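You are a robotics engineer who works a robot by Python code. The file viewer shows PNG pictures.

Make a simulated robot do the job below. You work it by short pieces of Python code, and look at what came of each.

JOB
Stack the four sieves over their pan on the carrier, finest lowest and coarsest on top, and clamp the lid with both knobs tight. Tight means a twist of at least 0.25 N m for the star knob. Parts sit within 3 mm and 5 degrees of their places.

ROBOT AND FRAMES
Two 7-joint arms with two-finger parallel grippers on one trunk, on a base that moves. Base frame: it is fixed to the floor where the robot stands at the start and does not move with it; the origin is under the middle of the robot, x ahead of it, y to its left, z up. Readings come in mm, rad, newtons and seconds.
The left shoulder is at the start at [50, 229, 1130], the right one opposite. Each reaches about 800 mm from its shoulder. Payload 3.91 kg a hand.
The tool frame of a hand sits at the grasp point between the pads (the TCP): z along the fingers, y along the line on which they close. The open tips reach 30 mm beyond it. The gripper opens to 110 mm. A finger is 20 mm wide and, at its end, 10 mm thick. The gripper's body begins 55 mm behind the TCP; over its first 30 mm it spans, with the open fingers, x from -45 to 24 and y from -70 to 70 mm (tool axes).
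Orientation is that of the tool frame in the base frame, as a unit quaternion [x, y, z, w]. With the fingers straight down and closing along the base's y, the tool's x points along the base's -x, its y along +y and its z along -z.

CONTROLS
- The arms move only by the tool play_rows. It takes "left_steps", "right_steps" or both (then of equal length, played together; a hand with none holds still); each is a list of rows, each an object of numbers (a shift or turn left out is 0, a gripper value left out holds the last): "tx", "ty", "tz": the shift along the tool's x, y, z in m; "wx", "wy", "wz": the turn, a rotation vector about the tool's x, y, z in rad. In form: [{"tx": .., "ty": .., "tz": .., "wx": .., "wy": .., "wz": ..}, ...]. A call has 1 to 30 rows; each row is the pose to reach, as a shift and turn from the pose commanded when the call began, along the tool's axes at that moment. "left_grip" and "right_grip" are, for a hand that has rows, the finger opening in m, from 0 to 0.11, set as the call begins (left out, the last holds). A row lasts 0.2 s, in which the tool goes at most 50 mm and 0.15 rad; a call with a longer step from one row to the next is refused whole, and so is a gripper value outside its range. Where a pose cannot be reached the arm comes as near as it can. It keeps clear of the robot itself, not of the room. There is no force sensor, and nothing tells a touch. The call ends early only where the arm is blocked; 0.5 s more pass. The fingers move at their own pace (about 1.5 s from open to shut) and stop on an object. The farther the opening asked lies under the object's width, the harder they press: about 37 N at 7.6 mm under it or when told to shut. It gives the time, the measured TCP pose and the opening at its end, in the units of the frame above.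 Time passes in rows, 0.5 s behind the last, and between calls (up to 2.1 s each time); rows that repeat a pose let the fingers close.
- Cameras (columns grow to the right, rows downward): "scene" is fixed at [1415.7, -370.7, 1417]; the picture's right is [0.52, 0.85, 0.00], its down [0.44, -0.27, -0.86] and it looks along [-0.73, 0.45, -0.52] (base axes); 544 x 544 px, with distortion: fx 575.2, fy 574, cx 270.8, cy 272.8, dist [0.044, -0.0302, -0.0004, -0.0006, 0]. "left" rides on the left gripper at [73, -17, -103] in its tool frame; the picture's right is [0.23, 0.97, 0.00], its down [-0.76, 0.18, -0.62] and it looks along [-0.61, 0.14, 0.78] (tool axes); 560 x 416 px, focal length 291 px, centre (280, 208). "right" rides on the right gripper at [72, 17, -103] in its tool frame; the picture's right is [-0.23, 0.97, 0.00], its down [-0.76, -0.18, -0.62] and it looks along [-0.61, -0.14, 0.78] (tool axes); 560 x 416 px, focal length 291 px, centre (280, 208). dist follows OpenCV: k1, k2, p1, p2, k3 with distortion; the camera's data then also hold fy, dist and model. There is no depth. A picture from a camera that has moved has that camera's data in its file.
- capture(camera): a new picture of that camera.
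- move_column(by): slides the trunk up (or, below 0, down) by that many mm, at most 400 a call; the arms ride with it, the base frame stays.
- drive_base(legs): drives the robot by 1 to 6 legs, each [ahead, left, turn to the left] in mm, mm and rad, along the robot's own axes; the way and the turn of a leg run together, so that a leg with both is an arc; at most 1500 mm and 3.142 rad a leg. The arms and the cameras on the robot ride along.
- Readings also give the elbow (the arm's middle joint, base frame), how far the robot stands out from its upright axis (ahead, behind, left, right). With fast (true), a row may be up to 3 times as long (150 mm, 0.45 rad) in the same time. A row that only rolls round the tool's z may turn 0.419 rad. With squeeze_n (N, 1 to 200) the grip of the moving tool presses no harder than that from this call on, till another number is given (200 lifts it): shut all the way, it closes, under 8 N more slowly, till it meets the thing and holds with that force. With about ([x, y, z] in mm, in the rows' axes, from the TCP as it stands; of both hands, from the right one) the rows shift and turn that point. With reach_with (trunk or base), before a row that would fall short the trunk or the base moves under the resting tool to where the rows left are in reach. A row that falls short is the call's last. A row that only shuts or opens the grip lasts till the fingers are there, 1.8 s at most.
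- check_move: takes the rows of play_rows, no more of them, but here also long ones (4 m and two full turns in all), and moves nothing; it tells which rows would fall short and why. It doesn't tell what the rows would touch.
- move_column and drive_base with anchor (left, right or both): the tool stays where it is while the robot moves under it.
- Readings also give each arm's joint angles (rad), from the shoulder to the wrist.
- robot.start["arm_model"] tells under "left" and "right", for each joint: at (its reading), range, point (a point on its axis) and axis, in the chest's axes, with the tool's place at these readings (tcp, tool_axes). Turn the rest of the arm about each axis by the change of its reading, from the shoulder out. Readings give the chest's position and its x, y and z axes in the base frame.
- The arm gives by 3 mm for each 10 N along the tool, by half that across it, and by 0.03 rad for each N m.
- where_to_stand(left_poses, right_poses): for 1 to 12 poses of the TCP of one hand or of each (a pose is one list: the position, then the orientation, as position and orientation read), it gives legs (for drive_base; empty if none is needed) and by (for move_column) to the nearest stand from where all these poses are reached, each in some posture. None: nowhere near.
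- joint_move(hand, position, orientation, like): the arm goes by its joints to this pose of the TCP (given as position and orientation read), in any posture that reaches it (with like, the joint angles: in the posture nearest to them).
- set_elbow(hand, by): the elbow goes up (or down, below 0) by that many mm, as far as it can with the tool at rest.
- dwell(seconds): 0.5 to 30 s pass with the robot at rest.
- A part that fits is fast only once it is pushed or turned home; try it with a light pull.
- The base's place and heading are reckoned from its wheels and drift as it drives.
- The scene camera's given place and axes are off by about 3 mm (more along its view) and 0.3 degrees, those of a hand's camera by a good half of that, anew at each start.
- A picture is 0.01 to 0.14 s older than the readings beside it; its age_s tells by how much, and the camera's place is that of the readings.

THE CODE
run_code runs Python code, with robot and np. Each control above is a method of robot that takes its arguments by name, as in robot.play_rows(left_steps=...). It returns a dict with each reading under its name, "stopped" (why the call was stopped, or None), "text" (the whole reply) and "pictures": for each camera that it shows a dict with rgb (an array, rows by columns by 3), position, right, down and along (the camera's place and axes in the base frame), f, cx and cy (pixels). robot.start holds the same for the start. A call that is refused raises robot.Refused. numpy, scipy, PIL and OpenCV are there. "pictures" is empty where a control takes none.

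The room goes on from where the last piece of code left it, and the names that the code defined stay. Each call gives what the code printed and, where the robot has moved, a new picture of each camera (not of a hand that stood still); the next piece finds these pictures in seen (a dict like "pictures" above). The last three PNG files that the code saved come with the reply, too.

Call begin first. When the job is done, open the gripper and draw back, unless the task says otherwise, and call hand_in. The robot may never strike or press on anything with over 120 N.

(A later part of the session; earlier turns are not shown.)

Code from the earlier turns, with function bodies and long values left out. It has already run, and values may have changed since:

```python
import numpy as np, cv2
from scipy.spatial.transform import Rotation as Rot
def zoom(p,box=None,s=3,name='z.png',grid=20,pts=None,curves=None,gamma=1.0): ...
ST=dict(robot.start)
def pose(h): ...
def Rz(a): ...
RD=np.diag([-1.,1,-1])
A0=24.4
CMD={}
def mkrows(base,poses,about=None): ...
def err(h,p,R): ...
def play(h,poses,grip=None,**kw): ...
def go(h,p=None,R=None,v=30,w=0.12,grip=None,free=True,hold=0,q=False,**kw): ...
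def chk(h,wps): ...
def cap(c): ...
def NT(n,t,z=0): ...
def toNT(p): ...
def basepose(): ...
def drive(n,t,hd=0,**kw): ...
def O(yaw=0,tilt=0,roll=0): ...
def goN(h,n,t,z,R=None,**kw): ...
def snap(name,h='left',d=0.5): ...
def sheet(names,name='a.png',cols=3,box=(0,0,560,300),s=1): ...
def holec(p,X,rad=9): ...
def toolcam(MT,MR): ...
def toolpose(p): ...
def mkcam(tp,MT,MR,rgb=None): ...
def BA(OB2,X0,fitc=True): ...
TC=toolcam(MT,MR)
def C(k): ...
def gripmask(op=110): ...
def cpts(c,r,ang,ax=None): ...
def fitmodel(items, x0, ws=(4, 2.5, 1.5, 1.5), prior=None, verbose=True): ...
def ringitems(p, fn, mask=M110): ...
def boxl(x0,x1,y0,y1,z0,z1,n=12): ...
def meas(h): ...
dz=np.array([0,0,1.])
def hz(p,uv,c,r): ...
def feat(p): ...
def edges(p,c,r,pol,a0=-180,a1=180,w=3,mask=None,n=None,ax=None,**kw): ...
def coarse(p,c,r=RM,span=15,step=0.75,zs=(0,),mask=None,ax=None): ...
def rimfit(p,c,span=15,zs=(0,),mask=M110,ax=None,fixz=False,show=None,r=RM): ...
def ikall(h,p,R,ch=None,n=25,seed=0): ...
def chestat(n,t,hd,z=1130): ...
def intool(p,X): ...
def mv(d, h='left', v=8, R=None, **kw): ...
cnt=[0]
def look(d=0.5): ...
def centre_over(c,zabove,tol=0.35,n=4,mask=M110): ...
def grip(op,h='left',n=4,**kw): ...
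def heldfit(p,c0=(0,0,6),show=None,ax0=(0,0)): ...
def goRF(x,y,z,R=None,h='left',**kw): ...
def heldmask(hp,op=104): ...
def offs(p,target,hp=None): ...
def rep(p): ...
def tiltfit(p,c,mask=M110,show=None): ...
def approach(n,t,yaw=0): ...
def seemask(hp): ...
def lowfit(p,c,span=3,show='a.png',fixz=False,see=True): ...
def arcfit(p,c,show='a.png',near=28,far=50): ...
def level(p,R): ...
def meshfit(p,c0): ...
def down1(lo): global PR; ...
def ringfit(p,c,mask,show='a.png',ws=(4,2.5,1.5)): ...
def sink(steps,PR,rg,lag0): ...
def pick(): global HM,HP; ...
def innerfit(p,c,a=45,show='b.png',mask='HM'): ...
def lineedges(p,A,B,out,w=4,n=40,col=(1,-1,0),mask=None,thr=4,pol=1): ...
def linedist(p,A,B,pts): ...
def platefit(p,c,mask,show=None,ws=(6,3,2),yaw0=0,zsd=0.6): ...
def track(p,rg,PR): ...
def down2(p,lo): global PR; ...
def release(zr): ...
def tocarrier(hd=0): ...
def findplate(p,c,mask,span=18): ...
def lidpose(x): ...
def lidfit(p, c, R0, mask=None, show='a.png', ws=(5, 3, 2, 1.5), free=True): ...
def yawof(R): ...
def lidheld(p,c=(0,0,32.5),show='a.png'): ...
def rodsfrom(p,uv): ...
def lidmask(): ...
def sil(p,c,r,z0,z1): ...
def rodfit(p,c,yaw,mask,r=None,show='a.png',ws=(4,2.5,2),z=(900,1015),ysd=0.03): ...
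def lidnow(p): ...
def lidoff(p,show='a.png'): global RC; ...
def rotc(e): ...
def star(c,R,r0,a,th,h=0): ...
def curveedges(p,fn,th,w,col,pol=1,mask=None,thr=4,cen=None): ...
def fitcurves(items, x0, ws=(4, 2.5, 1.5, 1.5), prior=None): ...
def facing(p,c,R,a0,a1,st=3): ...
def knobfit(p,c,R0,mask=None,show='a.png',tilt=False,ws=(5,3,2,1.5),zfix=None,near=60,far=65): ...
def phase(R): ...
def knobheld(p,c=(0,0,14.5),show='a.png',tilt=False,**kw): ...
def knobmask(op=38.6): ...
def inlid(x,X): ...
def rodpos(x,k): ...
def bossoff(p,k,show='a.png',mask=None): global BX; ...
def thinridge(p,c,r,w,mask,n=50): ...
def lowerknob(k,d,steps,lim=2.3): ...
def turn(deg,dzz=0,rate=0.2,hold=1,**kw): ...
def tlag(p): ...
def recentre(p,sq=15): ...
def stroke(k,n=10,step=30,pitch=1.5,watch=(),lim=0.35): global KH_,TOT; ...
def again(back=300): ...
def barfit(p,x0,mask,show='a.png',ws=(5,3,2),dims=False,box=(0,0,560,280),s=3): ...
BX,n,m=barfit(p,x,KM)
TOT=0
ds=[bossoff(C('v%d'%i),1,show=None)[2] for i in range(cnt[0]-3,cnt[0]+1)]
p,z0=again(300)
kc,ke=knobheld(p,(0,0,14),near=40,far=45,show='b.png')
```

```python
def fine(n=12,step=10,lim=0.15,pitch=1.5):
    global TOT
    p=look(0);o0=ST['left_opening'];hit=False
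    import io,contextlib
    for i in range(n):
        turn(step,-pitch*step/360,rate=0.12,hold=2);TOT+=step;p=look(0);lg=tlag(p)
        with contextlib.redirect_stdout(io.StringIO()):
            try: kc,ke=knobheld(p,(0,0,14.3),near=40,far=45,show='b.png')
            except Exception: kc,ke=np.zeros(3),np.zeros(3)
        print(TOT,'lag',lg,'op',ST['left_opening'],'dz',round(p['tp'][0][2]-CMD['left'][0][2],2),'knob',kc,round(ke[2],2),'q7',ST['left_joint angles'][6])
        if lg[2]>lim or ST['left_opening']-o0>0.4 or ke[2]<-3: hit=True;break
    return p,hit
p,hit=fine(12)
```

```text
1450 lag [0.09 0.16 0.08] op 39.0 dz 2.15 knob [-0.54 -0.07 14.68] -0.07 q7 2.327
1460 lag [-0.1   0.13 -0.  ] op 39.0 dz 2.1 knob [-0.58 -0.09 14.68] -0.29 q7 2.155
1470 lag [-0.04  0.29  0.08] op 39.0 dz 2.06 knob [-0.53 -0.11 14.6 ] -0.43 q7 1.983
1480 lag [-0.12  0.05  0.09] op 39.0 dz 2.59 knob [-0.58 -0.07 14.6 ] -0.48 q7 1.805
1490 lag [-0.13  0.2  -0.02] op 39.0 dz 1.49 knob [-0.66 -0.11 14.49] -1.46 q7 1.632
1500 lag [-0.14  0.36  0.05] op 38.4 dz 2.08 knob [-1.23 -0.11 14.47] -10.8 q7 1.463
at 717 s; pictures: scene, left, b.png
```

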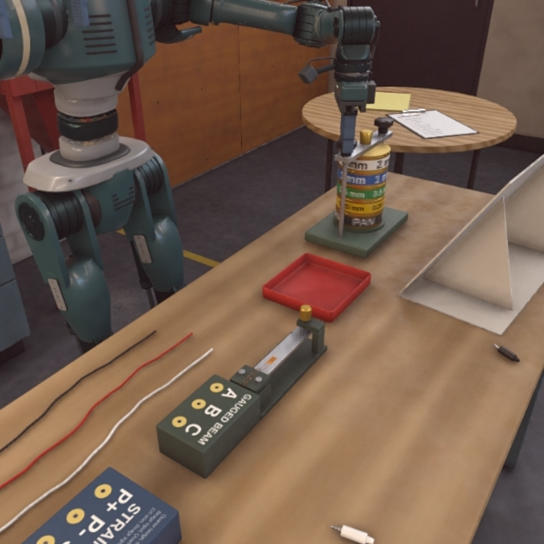

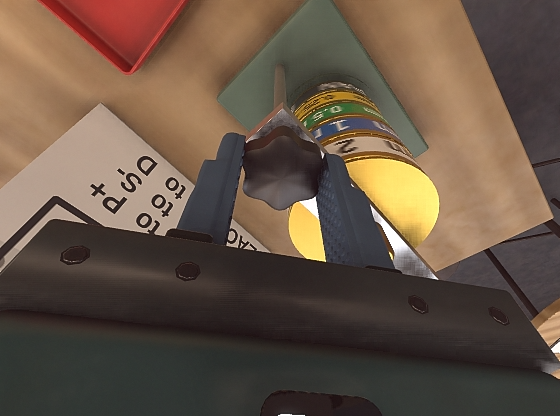

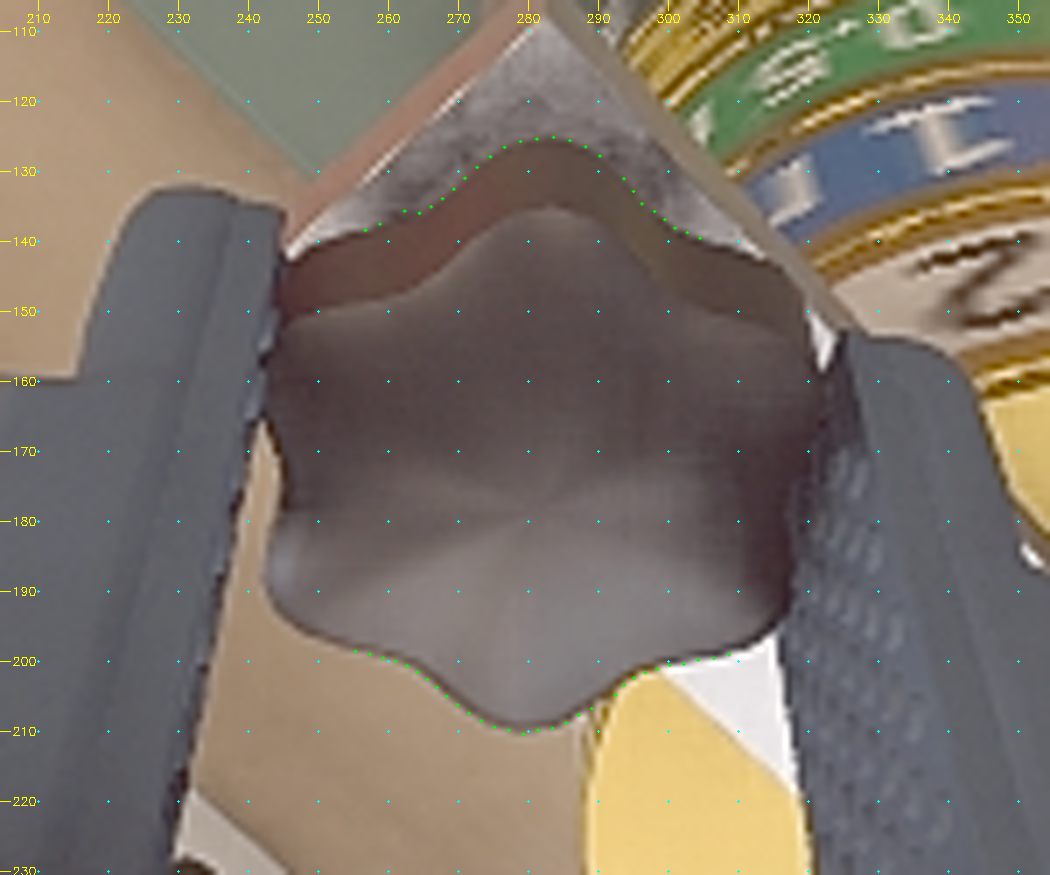

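```python
P1=CMD['left'][0].copy();R1=CMD['left'][1].copy();print(toNT(P1))
grip(62,n=5,squeeze_n=200)
mv([0,0,58],v=12,hold=1)
p=look(0)
pa=toNT(p['tp'][0]);print(pa, toNT(rodpos(BX,1)),toNT(rodpos(BX,2)) )
```

```text
[ 650.55   56.28 1066.92]
opening 62.4
[ 652.32   56.07 1128.09] [ 654.2    55.22 1036.38] [ 657.46  225.19 1036.38]
at 720 s; pictures: scene, left
```

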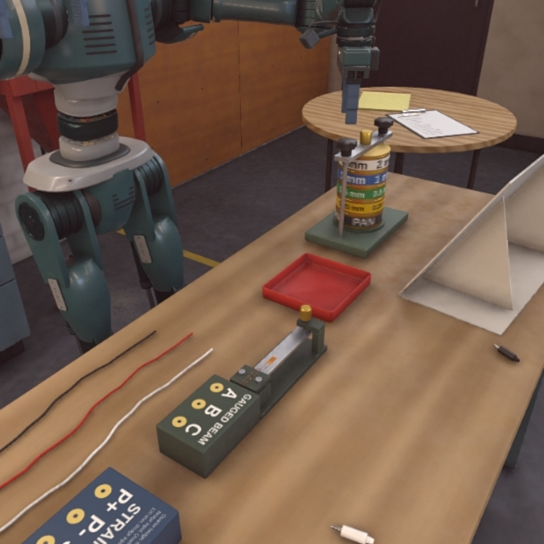

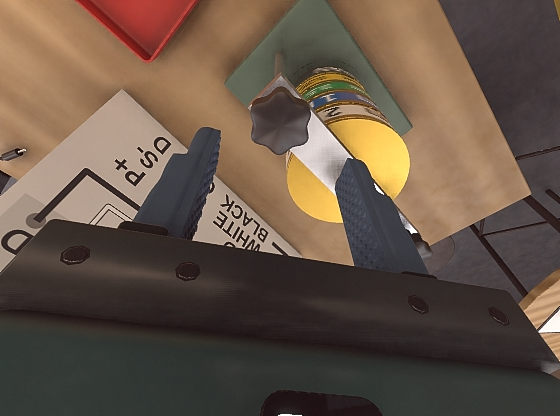

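```python
c1,Rk1=knobfit(p,NT(654,55.5,1054.6),Rz(A0+42),show='b.png');print(toNT(c1),phase(Rk1))
K1=(c1.copy(),phase(Rk1))
goN('left',656.7,226,1126,O(90,0),v=25)
p=look()
c2,Rk2=knobfit(p,NT(657,225.5,1054.6),Rz(A0+30),show='a.png');print(toNT(c2),phase(Rk2))
```

```text
knob fit [44, 41] 0.06
[ 653.23   56.14 1054.42] 43.53688107375161
left NT [ 657.02  226.18 1124.2 ] err [ 0.32  0.18 -1.8 ] [-0.42  0.41 -0.06] open 62.4 q [ 1.44  0.95 -1.22  1.45  1.47 -1.81  2.06]
  knob fit [44, 37] 0.06
[ 656.63  226.5  1053.99] 30.414807252188304
at 724 s; pictures: scene, left, b.png, a.png
```

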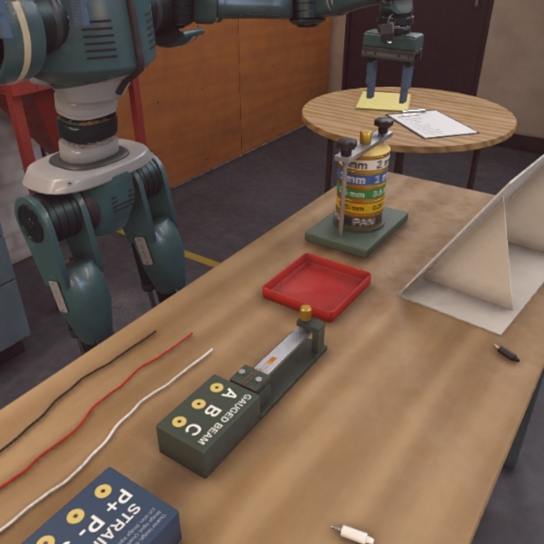

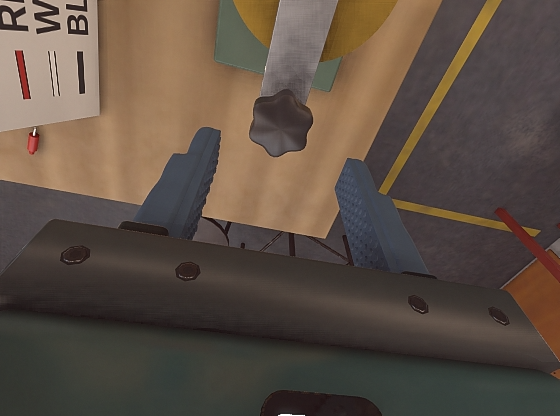

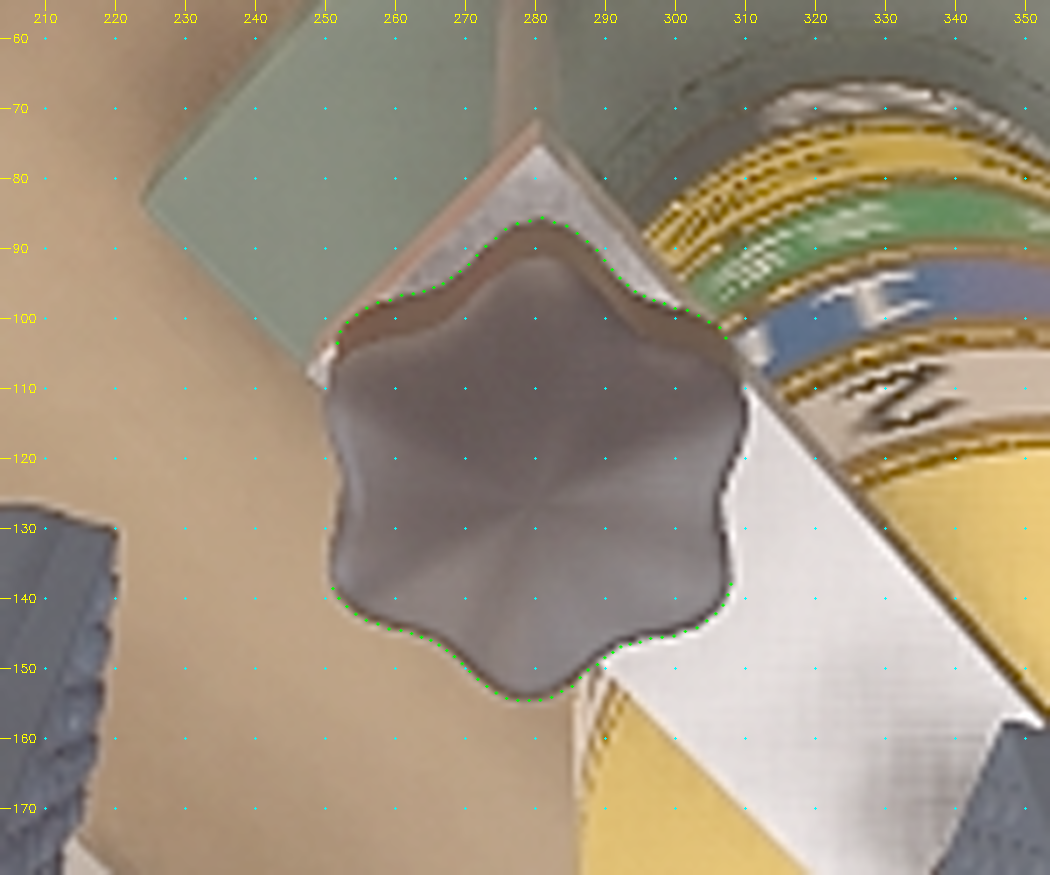

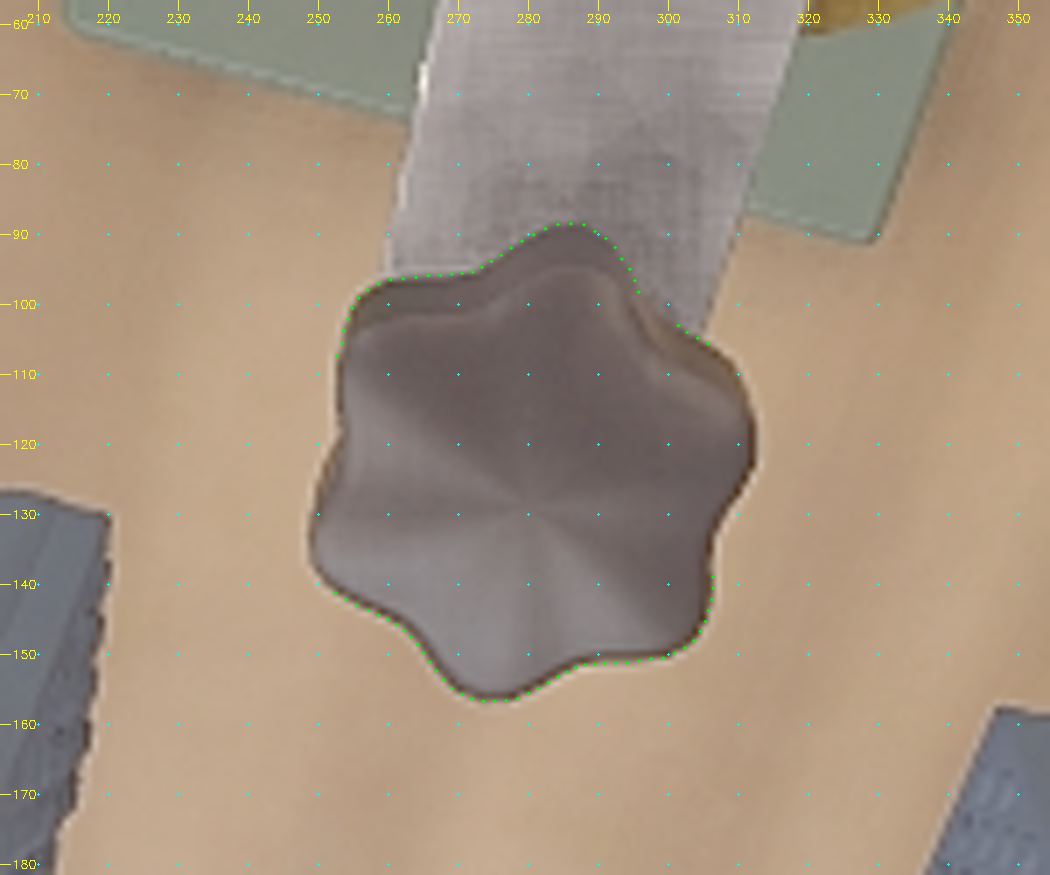

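```python
TOT1=TOT;TOT=1440;KSKIP=-1
tgt=c2+dz*14.3
mv(tgt-p['tp'][0]+dz*15,v=10,hold=0)
mv(-dz*15,v=6,hold=2)
p=look(0)
p,z0=recentre(p)
print(tlag(p),toNT(p['tp'][0]))
p,hit=fine(14)
```

```text
knob fit [44, 41] 0.08
  knob in tool [ 0.18  0.51 13.4 ] [ 0.    0.   -0.76]
opening 38.6
[0.33 0.09 0.2 ] [ 656.4   226.85 1067.17]
1450 lag [ 0.09 -0.15  0.44] op 38.6 dz -1.91 knob [ 0.06 -0.07 13.3 ] -1.65 q7 1.892
at 731 s; pictures: scene, left, b.png
```

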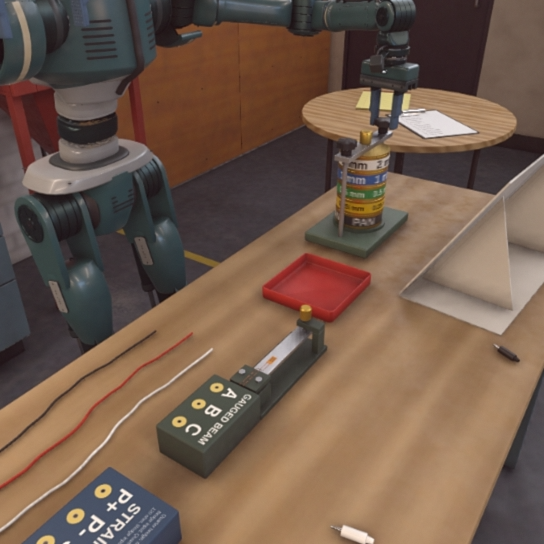

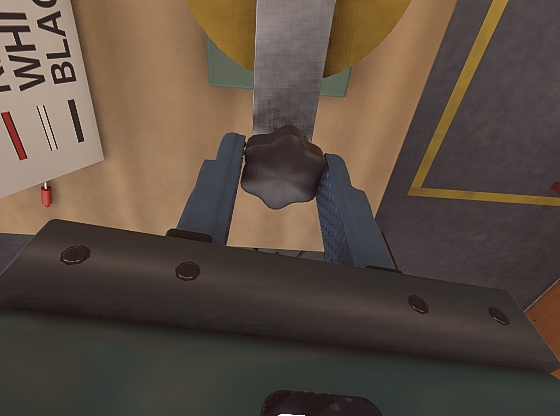

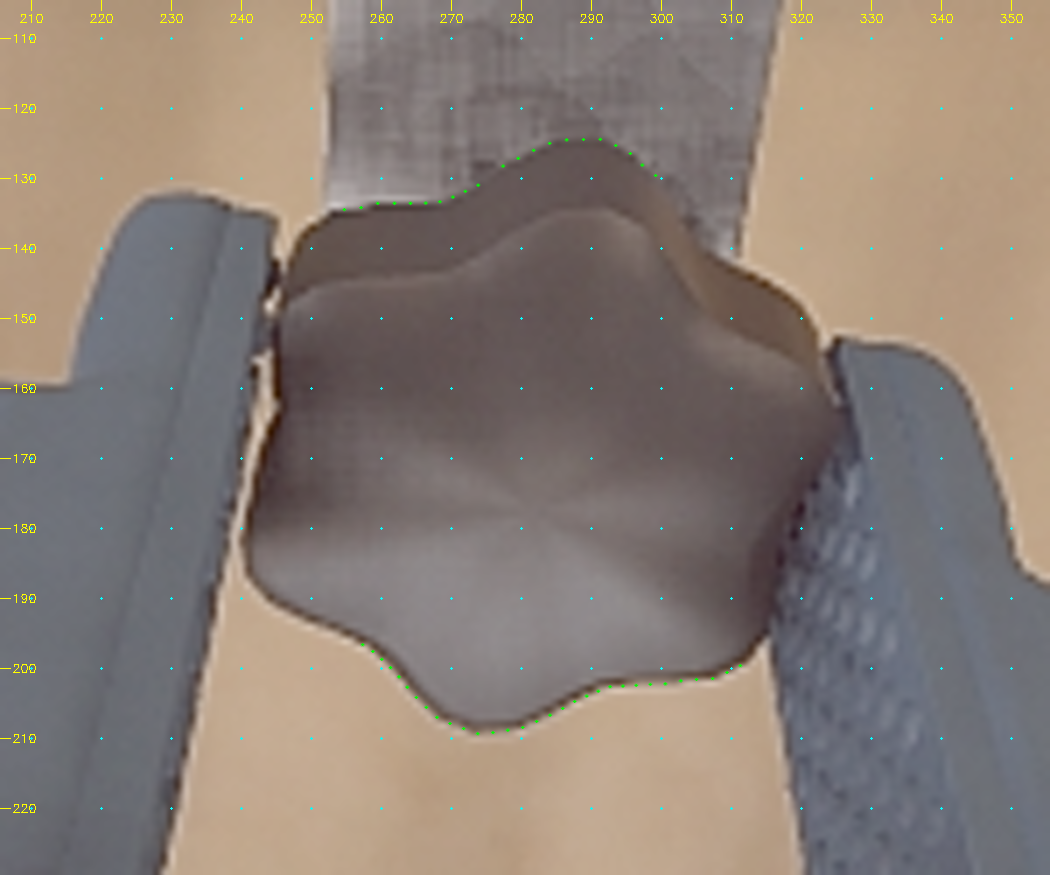

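```python
p,hit=fine(14,lim=1.0)
```

```text
1460 lag [ 0.06 -0.28  0.42] op 38.6 dz -1.91 knob [ 0.2  -0.09 13.36] -2.28 q7 1.717
1470 lag [ 0.09 -0.23  0.31] op 38.6 dz -2.13 knob [ 0.34 -0.14 13.36] -3.07 q7 1.538
at 733 s; pictures: scene, left, b.png
```

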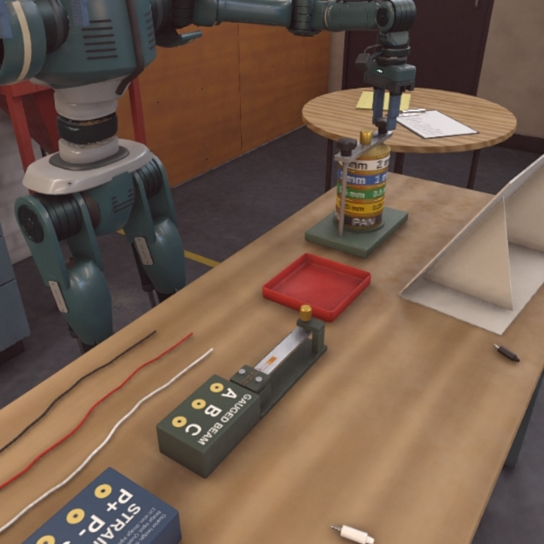

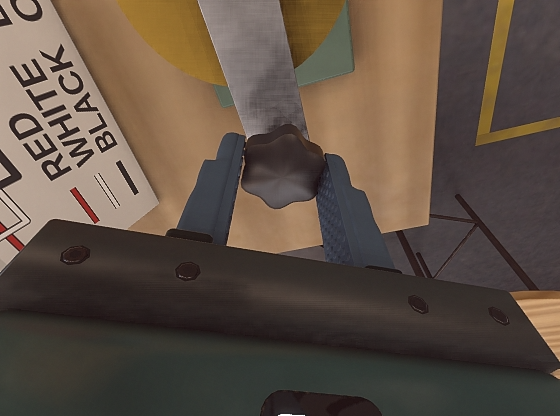

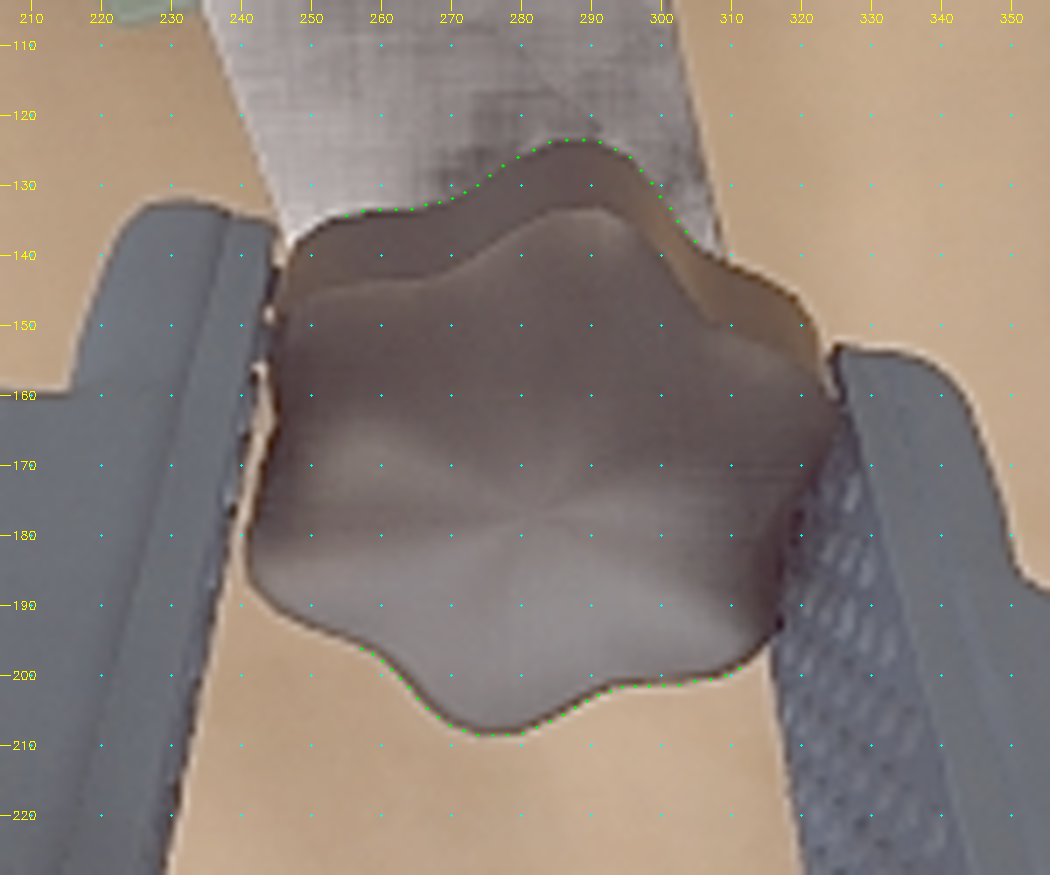

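```python
import io,contextlib
def kq(p,c=(0,0,14.0),ph=0):
    q=dict(TC);q['rgb']=p['rgb']
    with contextlib.redirect_stdout(io.StringIO()):
        c,R=knobfit(q,np.array(c,float),Rz(ph)@RD,show='b.png',near=40,far=45)
    e=np.degrees(Rot.from_matrix(R@RD.T).as_rotvec());return c,e[2]
def fine2(n=12,step=10,lim=1.5,pitch=1.5,ph=0,sl=0.5,hold=0,rate=0.12):
    global TOT
    p=look(0);o0=ST['left_opening'];hit=False
    kc,ph=kq(p,ph=ph);print('start',kc,round(ph,2),tlag(p))
    for i in range(n):
        turn(step,-pitch*step/360,rate=rate,hold=hold);TOT+=step
        a,R=pose('left');lg0=np.degrees(Rot.from_matrix(R.T@CMD['left'][1]).as_rotvec())
        p=look(0);lg=tlag(p)
        kc,ph2=kq(p,kc,ph-1);s=ph-ph2;ph=ph2
        print(TOT,'lag',round(lg0[2],2),lg,'op',ST['left_opening'],'dz',round(p['tp'][0][2]-CMD['left'][0][2],2),'knob',kc,round(ph,2),'slip',round(s,2),'q7',ST['left_joint angles'][6])
        if lg[2]>lim or ST['left_opening']-o0>0.6 or s>sl*step: hit=True;break
    return p,hit,ph
p,hit,ph=fine2(12,ph=-3)
```

```text
start [ 0.34 -0.14 13.36] -3.06 [ 0.09 -0.23  0.31]
1480 lag 0.33 [ 0.14 -0.28  0.31] op 38.4 dz -1.46 knob [ 0.3  -0.12 13.15] -4.23 slip 1.17 q7 1.367
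1490 lag 0.53 [ 0.12 -0.15  0.52] op 38.7 dz -1.69 knob [ 0.38 -0.13 13.17] -4.48 slip 0.24 q7 1.194
1500 lag 0.63 [ 0.1  -0.1   0.65] op 38.7 dz -1.32 knob [ 0.06 -0.07 13.28] -5.74 slip 1.26 q7 1.025
1510 lag 0.52 [-0.04 -0.03  0.5 ] op 38.7 dz -1.65 knob [ 0.08 -0.1  13.31] -5.97 slip 0.23 q7 0.846
1520 lag 0.66 [-0.04  0.01  0.66] op 38.7 dz -1.74 knob [ 0.26 -0.12 13.26] -6.39 slip 0.42 q7 0.675
1530 lag 0.89 [0.02 0.03 0.83] op 38.6 dz -1.12 knob [ 0.39 -0.13 13.35] -7.07 slip 0.68 q7 0.503
1540 lag 0.55 [-0.03  0.02  0.53] op 38.6 dz -1.1 knob [ 0.73 -0.12 13.24] -8.41 slip 1.33 q7 0.323
1550 lag 0.99 [-0.3  -0.22  0.95] op 39.0 dz -1.8 knob [ 0.97 -0.16 13.09] -12.13 slip 3.72 q7 0.152
1560 lag 0.56 [-0.36 -0.15  0.52] op 38.9 dz -1.27 knob [ 0.38 -0.07 13.24] -22.3 slip 10.17 q7 -0.028
at 739 s; pictures: scene, left, b.png
```

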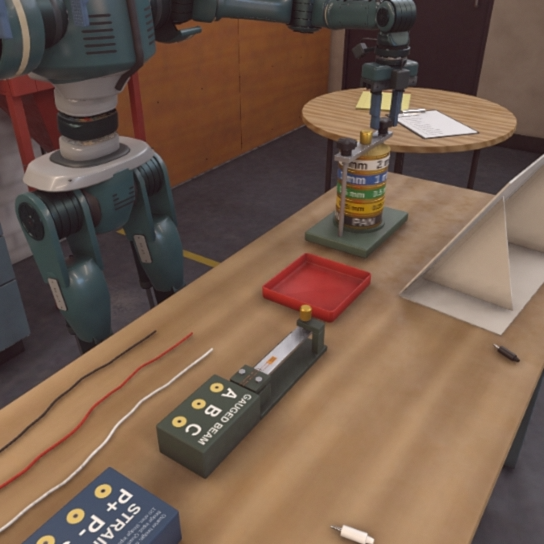

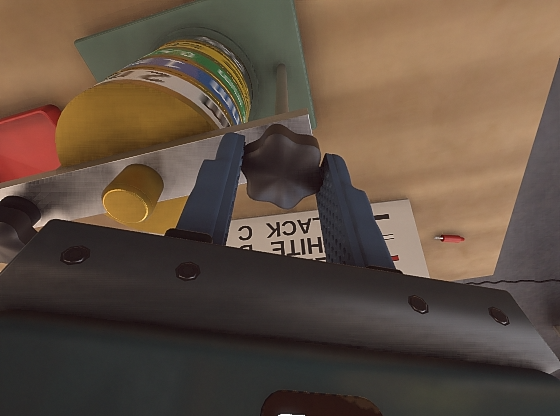

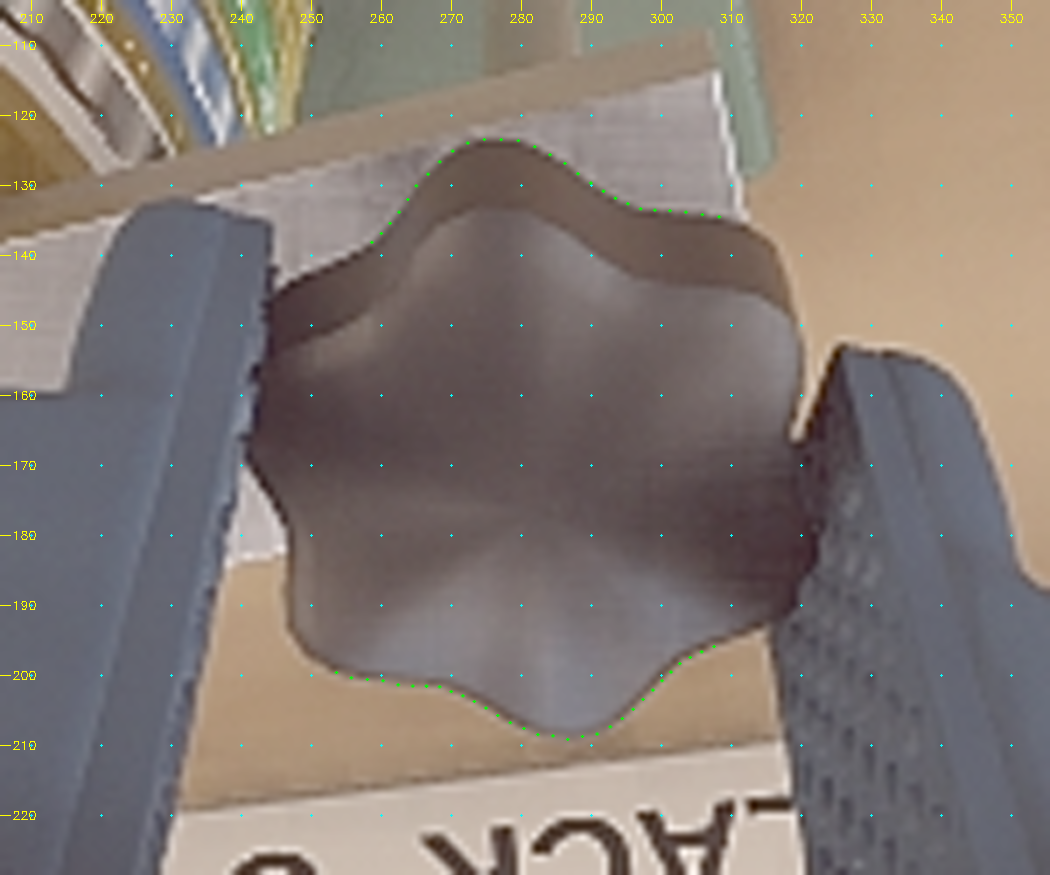

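```python
grip(0,n=5,squeeze_n=200)
p,hit,ph=fine2(10,step=5,ph=ph,lim=2.3,sl=0.8,pitch=1.0)
```

```text
opening 38.0
start [ 0.35 -0.09 13.21] -22.84 [-0.35 -0.2   0.21]
1565 lag 0.84 [-0.37 -0.22  0.76] op 38.0 dz -1.4 knob [ 0.32 -0.08 13.23] -22.9 slip 0.06 q7 -0.11
1570 lag 0.9 [-0.28 -0.25  0.91] op 38.0 dz -1.34 knob [ 0.22 -0.07 13.17] -23.35 slip 0.45 q7 -0.195
1575 lag 1.02 [-0.4  -0.25  1.03] op 38.0 dz -1.65 knob [ 0.18 -0.11 13.22] -23.46 slip 0.11 q7 -0.281
1580 lag 1.0 [-0.48 -0.2   1.05] op 38.0 dz -1.81 knob [ 0.13 -0.09 13.25] -23.59 slip 0.13 q7 -0.368
1585 lag 0.8 [-0.44 -0.19  0.88] op 38.0 dz -1.49 knob [-0.02 -0.1  13.21] -24.05 slip 0.46 q7 -0.456
1590 lag 0.8 [-0.47 -0.27  0.68] op 38.0 dz -1.28 knob [-0.12 -0.11 13.26] -24.22 slip 0.17 q7 -0.546
1595 lag 1.08 [-0.44  0.04  1.12] op 38.0 dz -1.67 knob [-0.11 -0.13 13.29] -24.52 slip 0.3 q7 -0.625
1600 lag 1.08 [-0.42 -0.07  1.15] op 38.0 dz -1.76 knob [-0.08 -0.14 13.25] -24.63 slip 0.11 q7 -0.71
1605 lag 1.31 [-0.42 -0.18  1.32] op 38.0 dz -1.13 knob [ 0.01 -0.17 13.32] -25.65 slip 1.02 q7 -0.796
1610 lag 1.96 [-0.5  -0.01  1.89] op 38.4 dz -1.37 knob [ 0.42 -0.15 13.52] -30.21 slip 4.55 q7 -0.873
at 746 s; pictures: scene, left, b.png
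```

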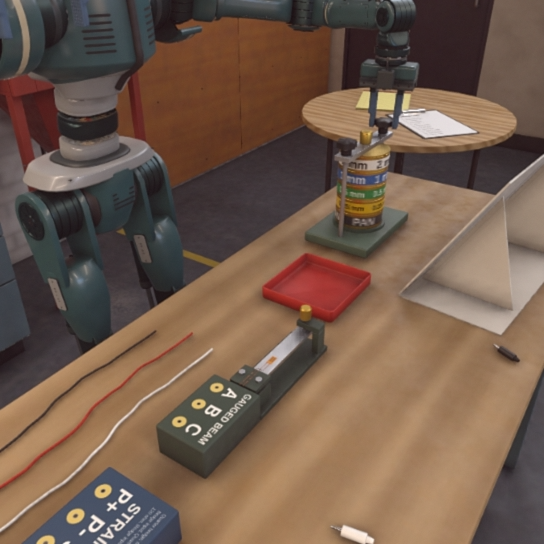

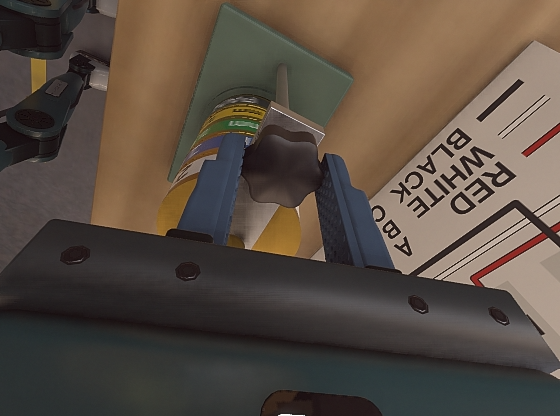

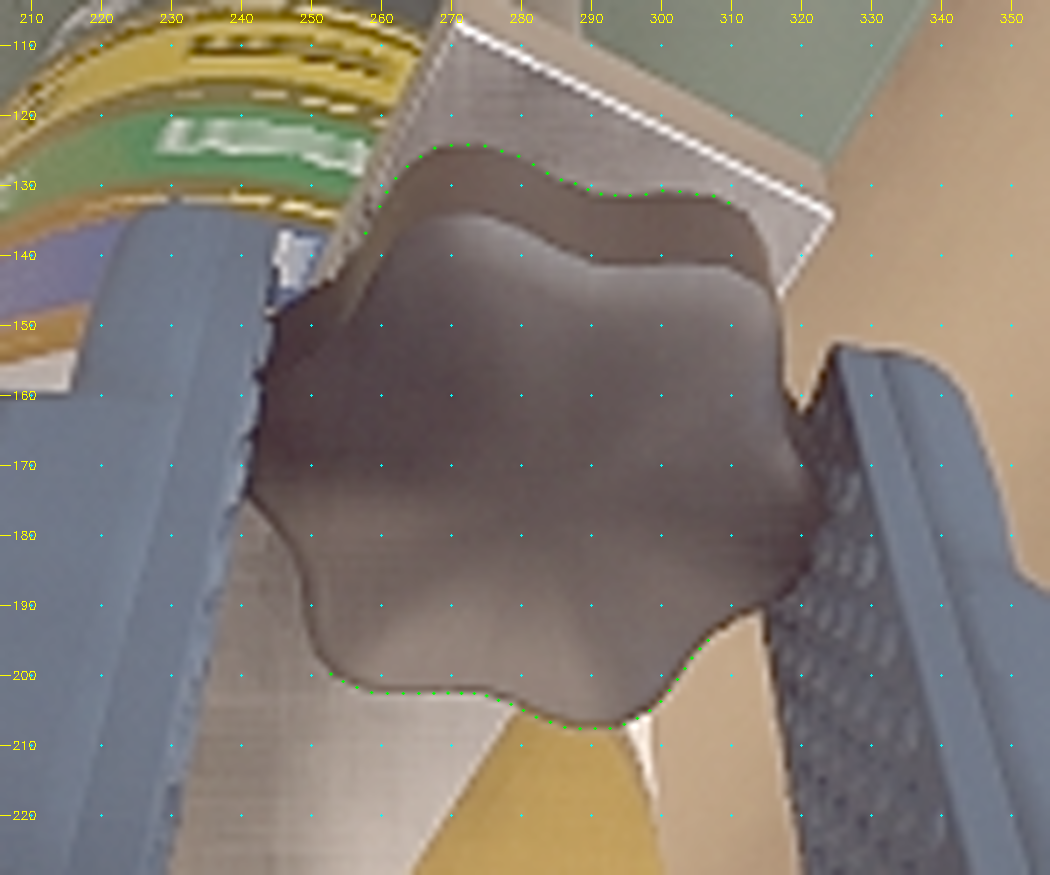

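```python
p,hit,ph=fine2(1,step=4,ph=ph,lim=2.3,sl=0.8,pitch=0)
TOT2=TOT
turn(-1.2,hold=1)
grip(62,n=5)
p=look(0);print('lag after release',tlag(p));print(kq(p,ph=ph+1))
mv([0,0,58],v=12,hold=1)
p=look(0)
yaw=phase(CMD['left'][1]@O(0,0).T@Rz(A0));print('yaw',yaw)
c2,Rk2=knobfit(p,NT(657,226.3,1054.0),Rz(A0+yaw-ph),show='a.png');print(toNT(c2),phase(Rk2));K2=(c2.copy(),phase(Rk2))
```

```text
start [ 0.42 -0.15 13.52] -30.2 [-0.5  -0.01  1.89]
1614 lag 1.7 [-0.46  0.01  1.69] op 38.6 dz -1.05 knob [-0.5  -0.15 13.41] -34.41 slip 4.21 q7 -0.948
opening 62.4
lag after release [-0.27  0.27  0.17]
(array([-0.07, -0.48, 14.29]), np.float64(-35.05610800822171))
yaw -82.79999999999997
  knob fit [44, 38] 0.08
[ 656.77  225.96 1054.58] -47.41775578774365
at 751 s; pictures: scene, left, b.png, a.png
```

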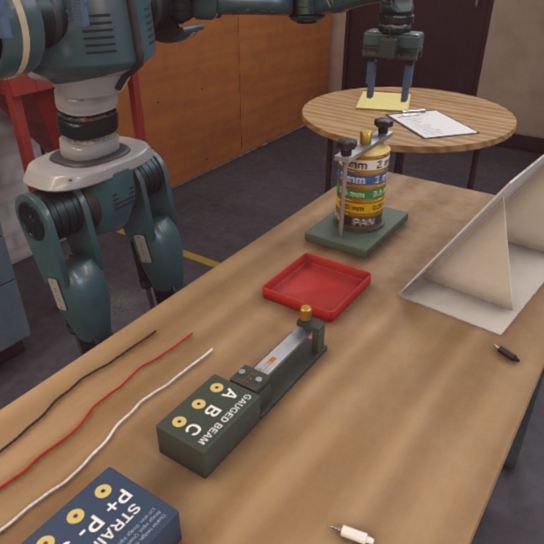

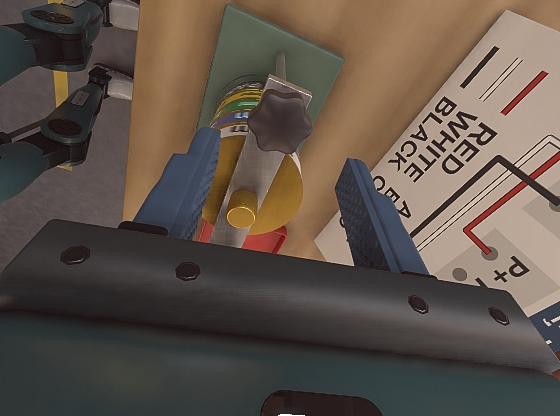

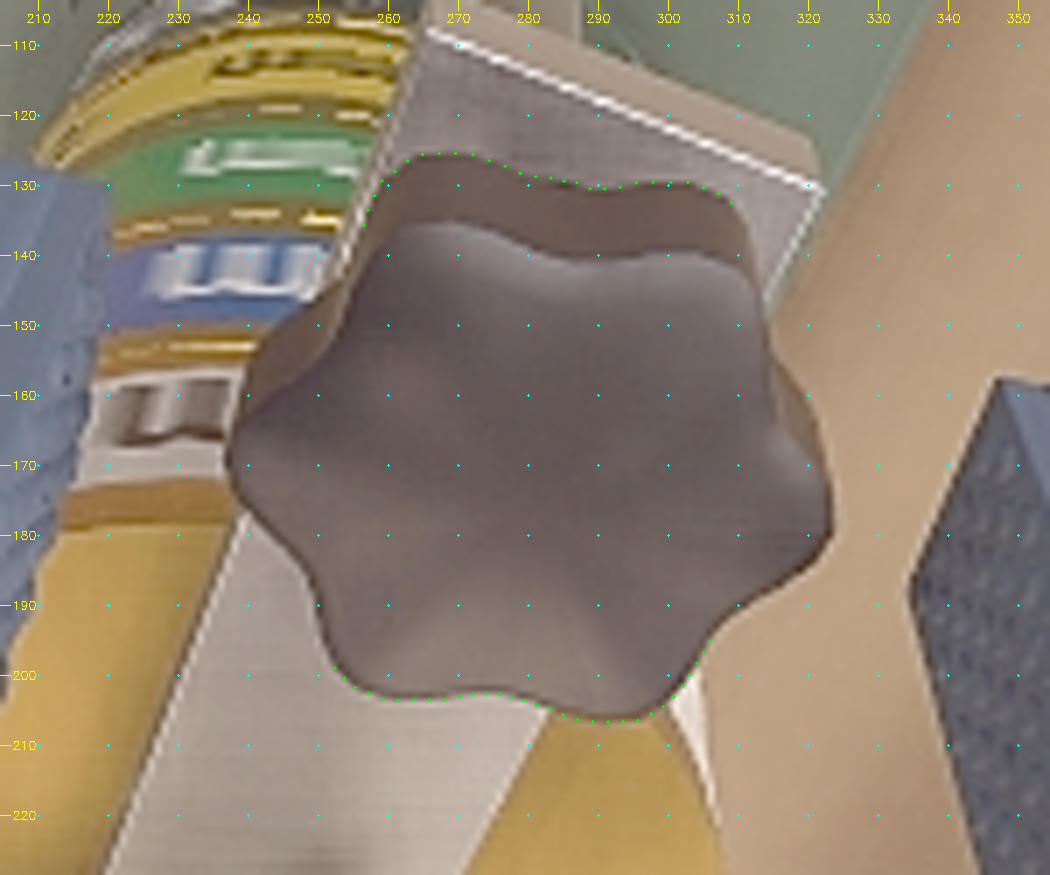

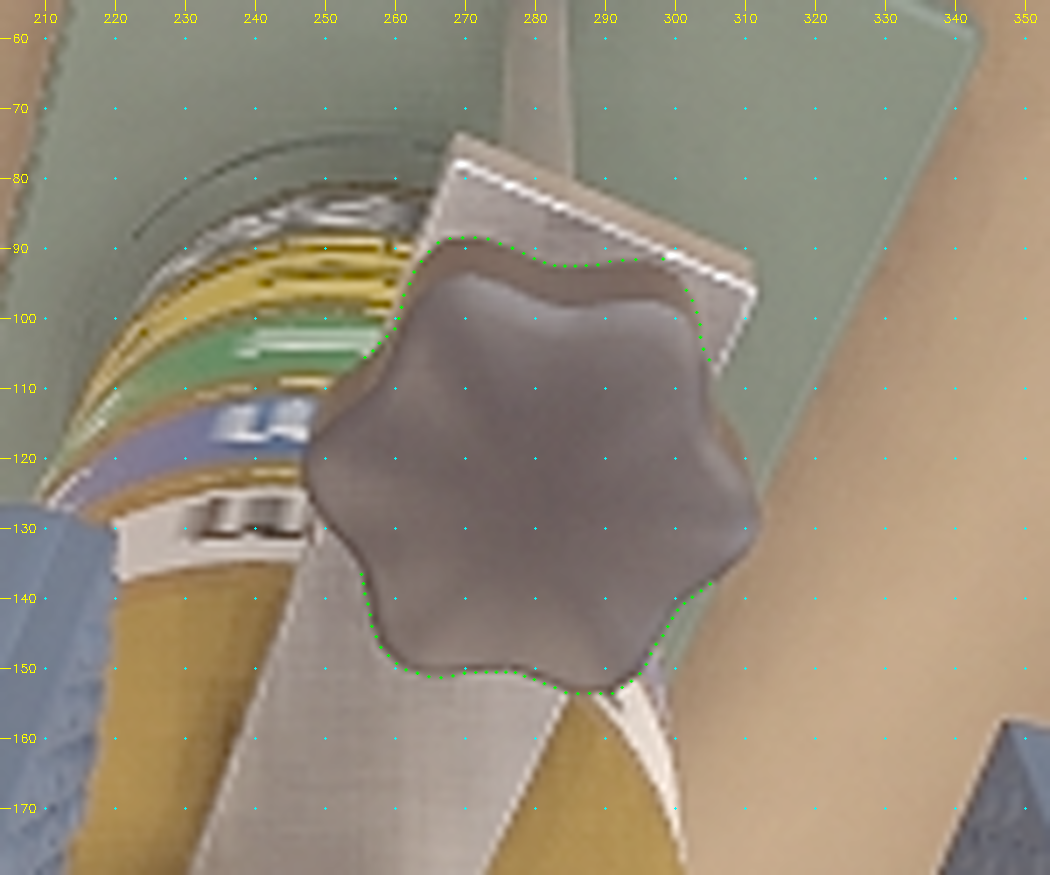

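```python
KSKIP=1;TOT=TOT1
goN('left',653.2,56.1,1126,O(K1[1],0),v=25)
p=look()
c1,Rk1=knobfit(p,NT(653.2,56.1,1054.4),Rz(A0+K1[1]),show='a.png');print(toNT(c1),phase(Rk1))
```

```text
left NT [ 652.94   54.76 1123.5 ] err [-0.26 -1.34 -2.5 ] [ 0.35  0.1  -0.11] open 62.4 q [ 1.42  0.62 -1.22  1.54  1.44 -1.83  1.66]
  knob fit [43, 41] 0.08
[ 653.01   56.25 1053.64] 43.531084115556304
at 756 s; pictures: scene, left, a.png
```

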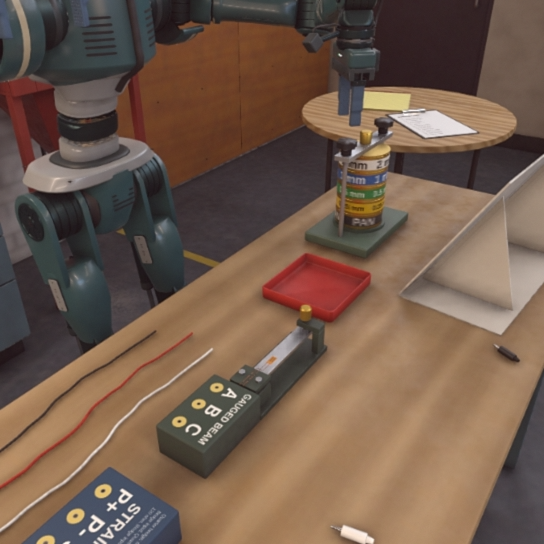

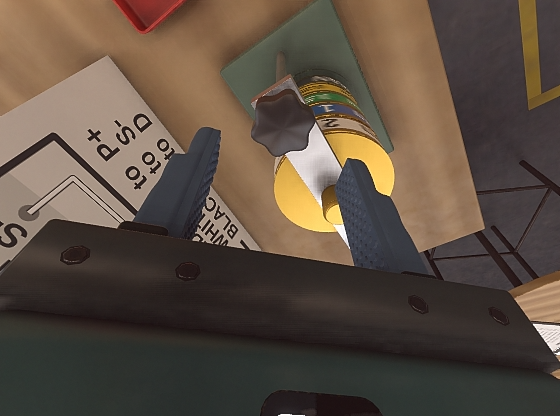

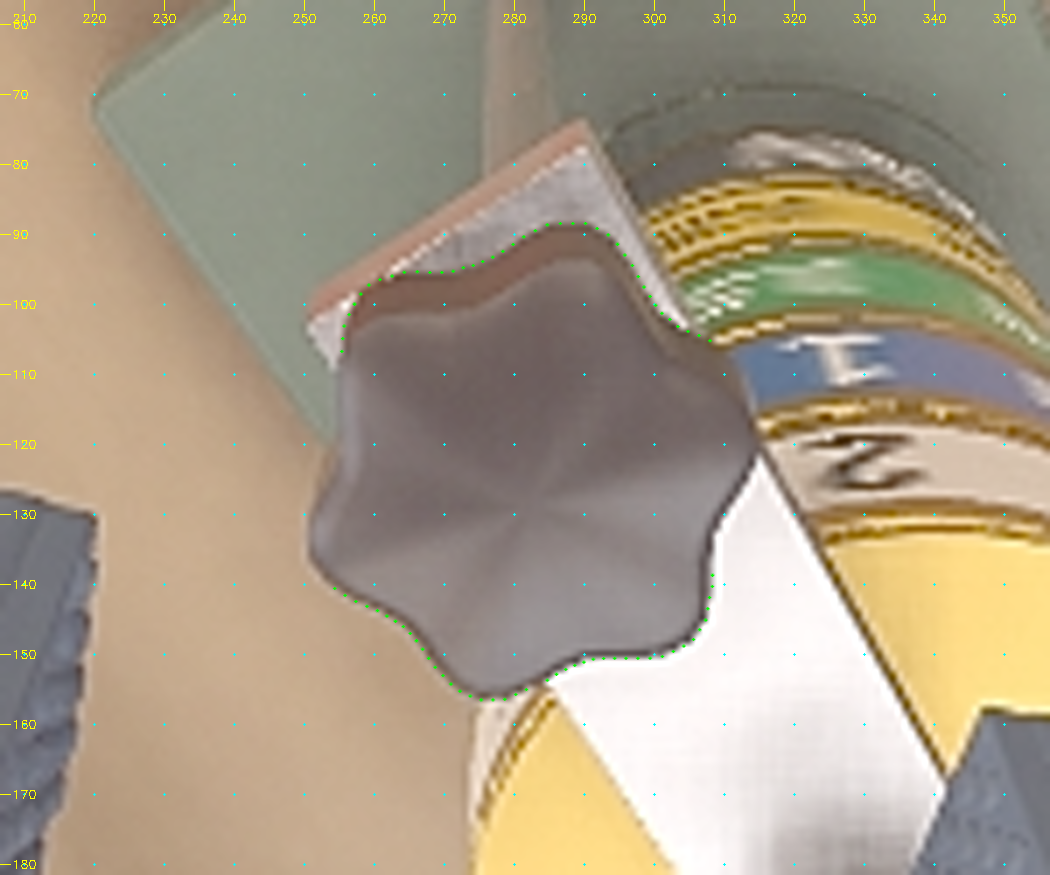

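```python
tgt=c1+dz*14.6
mv(tgt-p['tp'][0]+dz*15,v=10,hold=0)
mv(-dz*15,v=6,hold=2)
p=look(0)
p,z0=recentre(p,sq=200)
print(tlag(p),toNT(p['tp'][0]))
p,hit,ph=fine2(24,step=5,ph=0,lim=2.3,sl=0.8,pitch=1.2)
```

```text
knob fit [44, 41] 0.07
  knob in tool [-0.13 -0.21 12.71] [-0.   -0.   -0.15]
  knob fit [44, 41] 0.09
  knob in tool [ 0.68 -0.23 13.73] [ 0.   -0.   -0.28]
  knob fit [43, 37] 0.09
  knob in tool [ 0.82 -0.02 13.85] [ 0.   -0.   -0.31]
opening 38.6
[ 0.08  0.23 -0.23] [ 653.56   55.53 1068.72]
start [-0.06 -0.11 14.02] -0.29 [ 0.08  0.23 -0.23]
1505 lag 1.07 [0.14 0.22 1.  ] op 38.6 dz -2.6 knob [-0.02 -0.11 13.96] -0.4 slip 0.11 q7 1.571
1510 lag 0.88 [0.08 0.2  0.85] op 38.6 dz -2.55 knob [-0.03 -0.09 13.96] -0.25 slip -0.15 q7 1.484
1515 lag 0.96 [0.11 0.2  0.87] op 38.6 dz -2.73 knob [-0.03 -0.12 13.95] -0.35 slip 0.09 q7 1.396
1520 lag 0.33 [0.09 0.19 0.41] op 38.6 dz -2.57 knob [-0.07 -0.1  14.  ] -0.29 slip -0.06 q7 1.302
1525 lag 1.01 [0.13 0.18 0.95] op 38.6 dz -3.11 knob [-0.02 -0.13 13.91] -0.25 slip -0.04 q7 1.223
1530 lag 0.49 [0.17 0.22 0.48] op 38.6 dz -2.41 knob [-0.01 -0.15 13.87] -0.19 slip -0.06 q7 1.131
1535 lag 0.89 [0.1  0.12 0.85] op 38.6 dz -3.12 knob [-0.03 -0.14 13.89] -0.25 slip 0.06 q7 1.049
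1540 lag 1.03 [0.14 0.17 0.97] op 38.6 dz -2.96 knob [-0.05 -0.12 13.95] -0.24 slip -0.01 q7 0.963
1545 lag 1.19 [0.19 0.14 1.19] op 38.6 dz -2.31 knob [-0.02 -0.17 13.85] -0.15 slip -0.09 q7 0.881
1550 lag 0.59 [0.19 0.2  0.61] op 38.6 dz -2.9 knob [-0.01 -0.14 13.84] -0.3 slip 0.15 q7 0.794
1555 lag 1.07 [0.19 0.09 1.13] op 38.6 dz -3.0 knob [ 0.01 -0.13 13.78] -0.39 slip 0.1 q7 0.714
1560 lag 0.9 [0.17 0.07 0.94] op 38.6 dz -2.7 knob [-0.04 -0.16 13.83] -0.26 slip -0.14 q7 0.623
1565 lag 1.19 [0.19 0.09 1.17] op 38.6 dz -2.82 knob [-0.01 -0.15 13.78] -0.17 slip -0.09 q7 0.539
1570 lag 0.92 [0.21 0.07 0.95] op 38.6 dz -2.52 knob [-0.06 -0.13 13.9 ] -0.31 slip 0.14 q7 0.449
1575 lag 0.88 [ 0.19 -0.08  0.9 ] op 38.7 dz -3.69 knob [-0.04 -0.1  13.88] -0.42 slip 0.1 q7 0.361
1580 lag 0.93 [ 0.15 -0.03  1.04] op 38.7 dz -3.05 knob [ 0.09 -0.08 13.52] -0.86 slip 0.45 q7 0.276
1585 lag 1.08 [-0.   -0.23  0.99] op 38.6 dz -3.69 knob [-0.02  0.01 13.05] -5.99 slip 5.13 q7 0.187
at 773 s; pictures: scene, left, b.png
```

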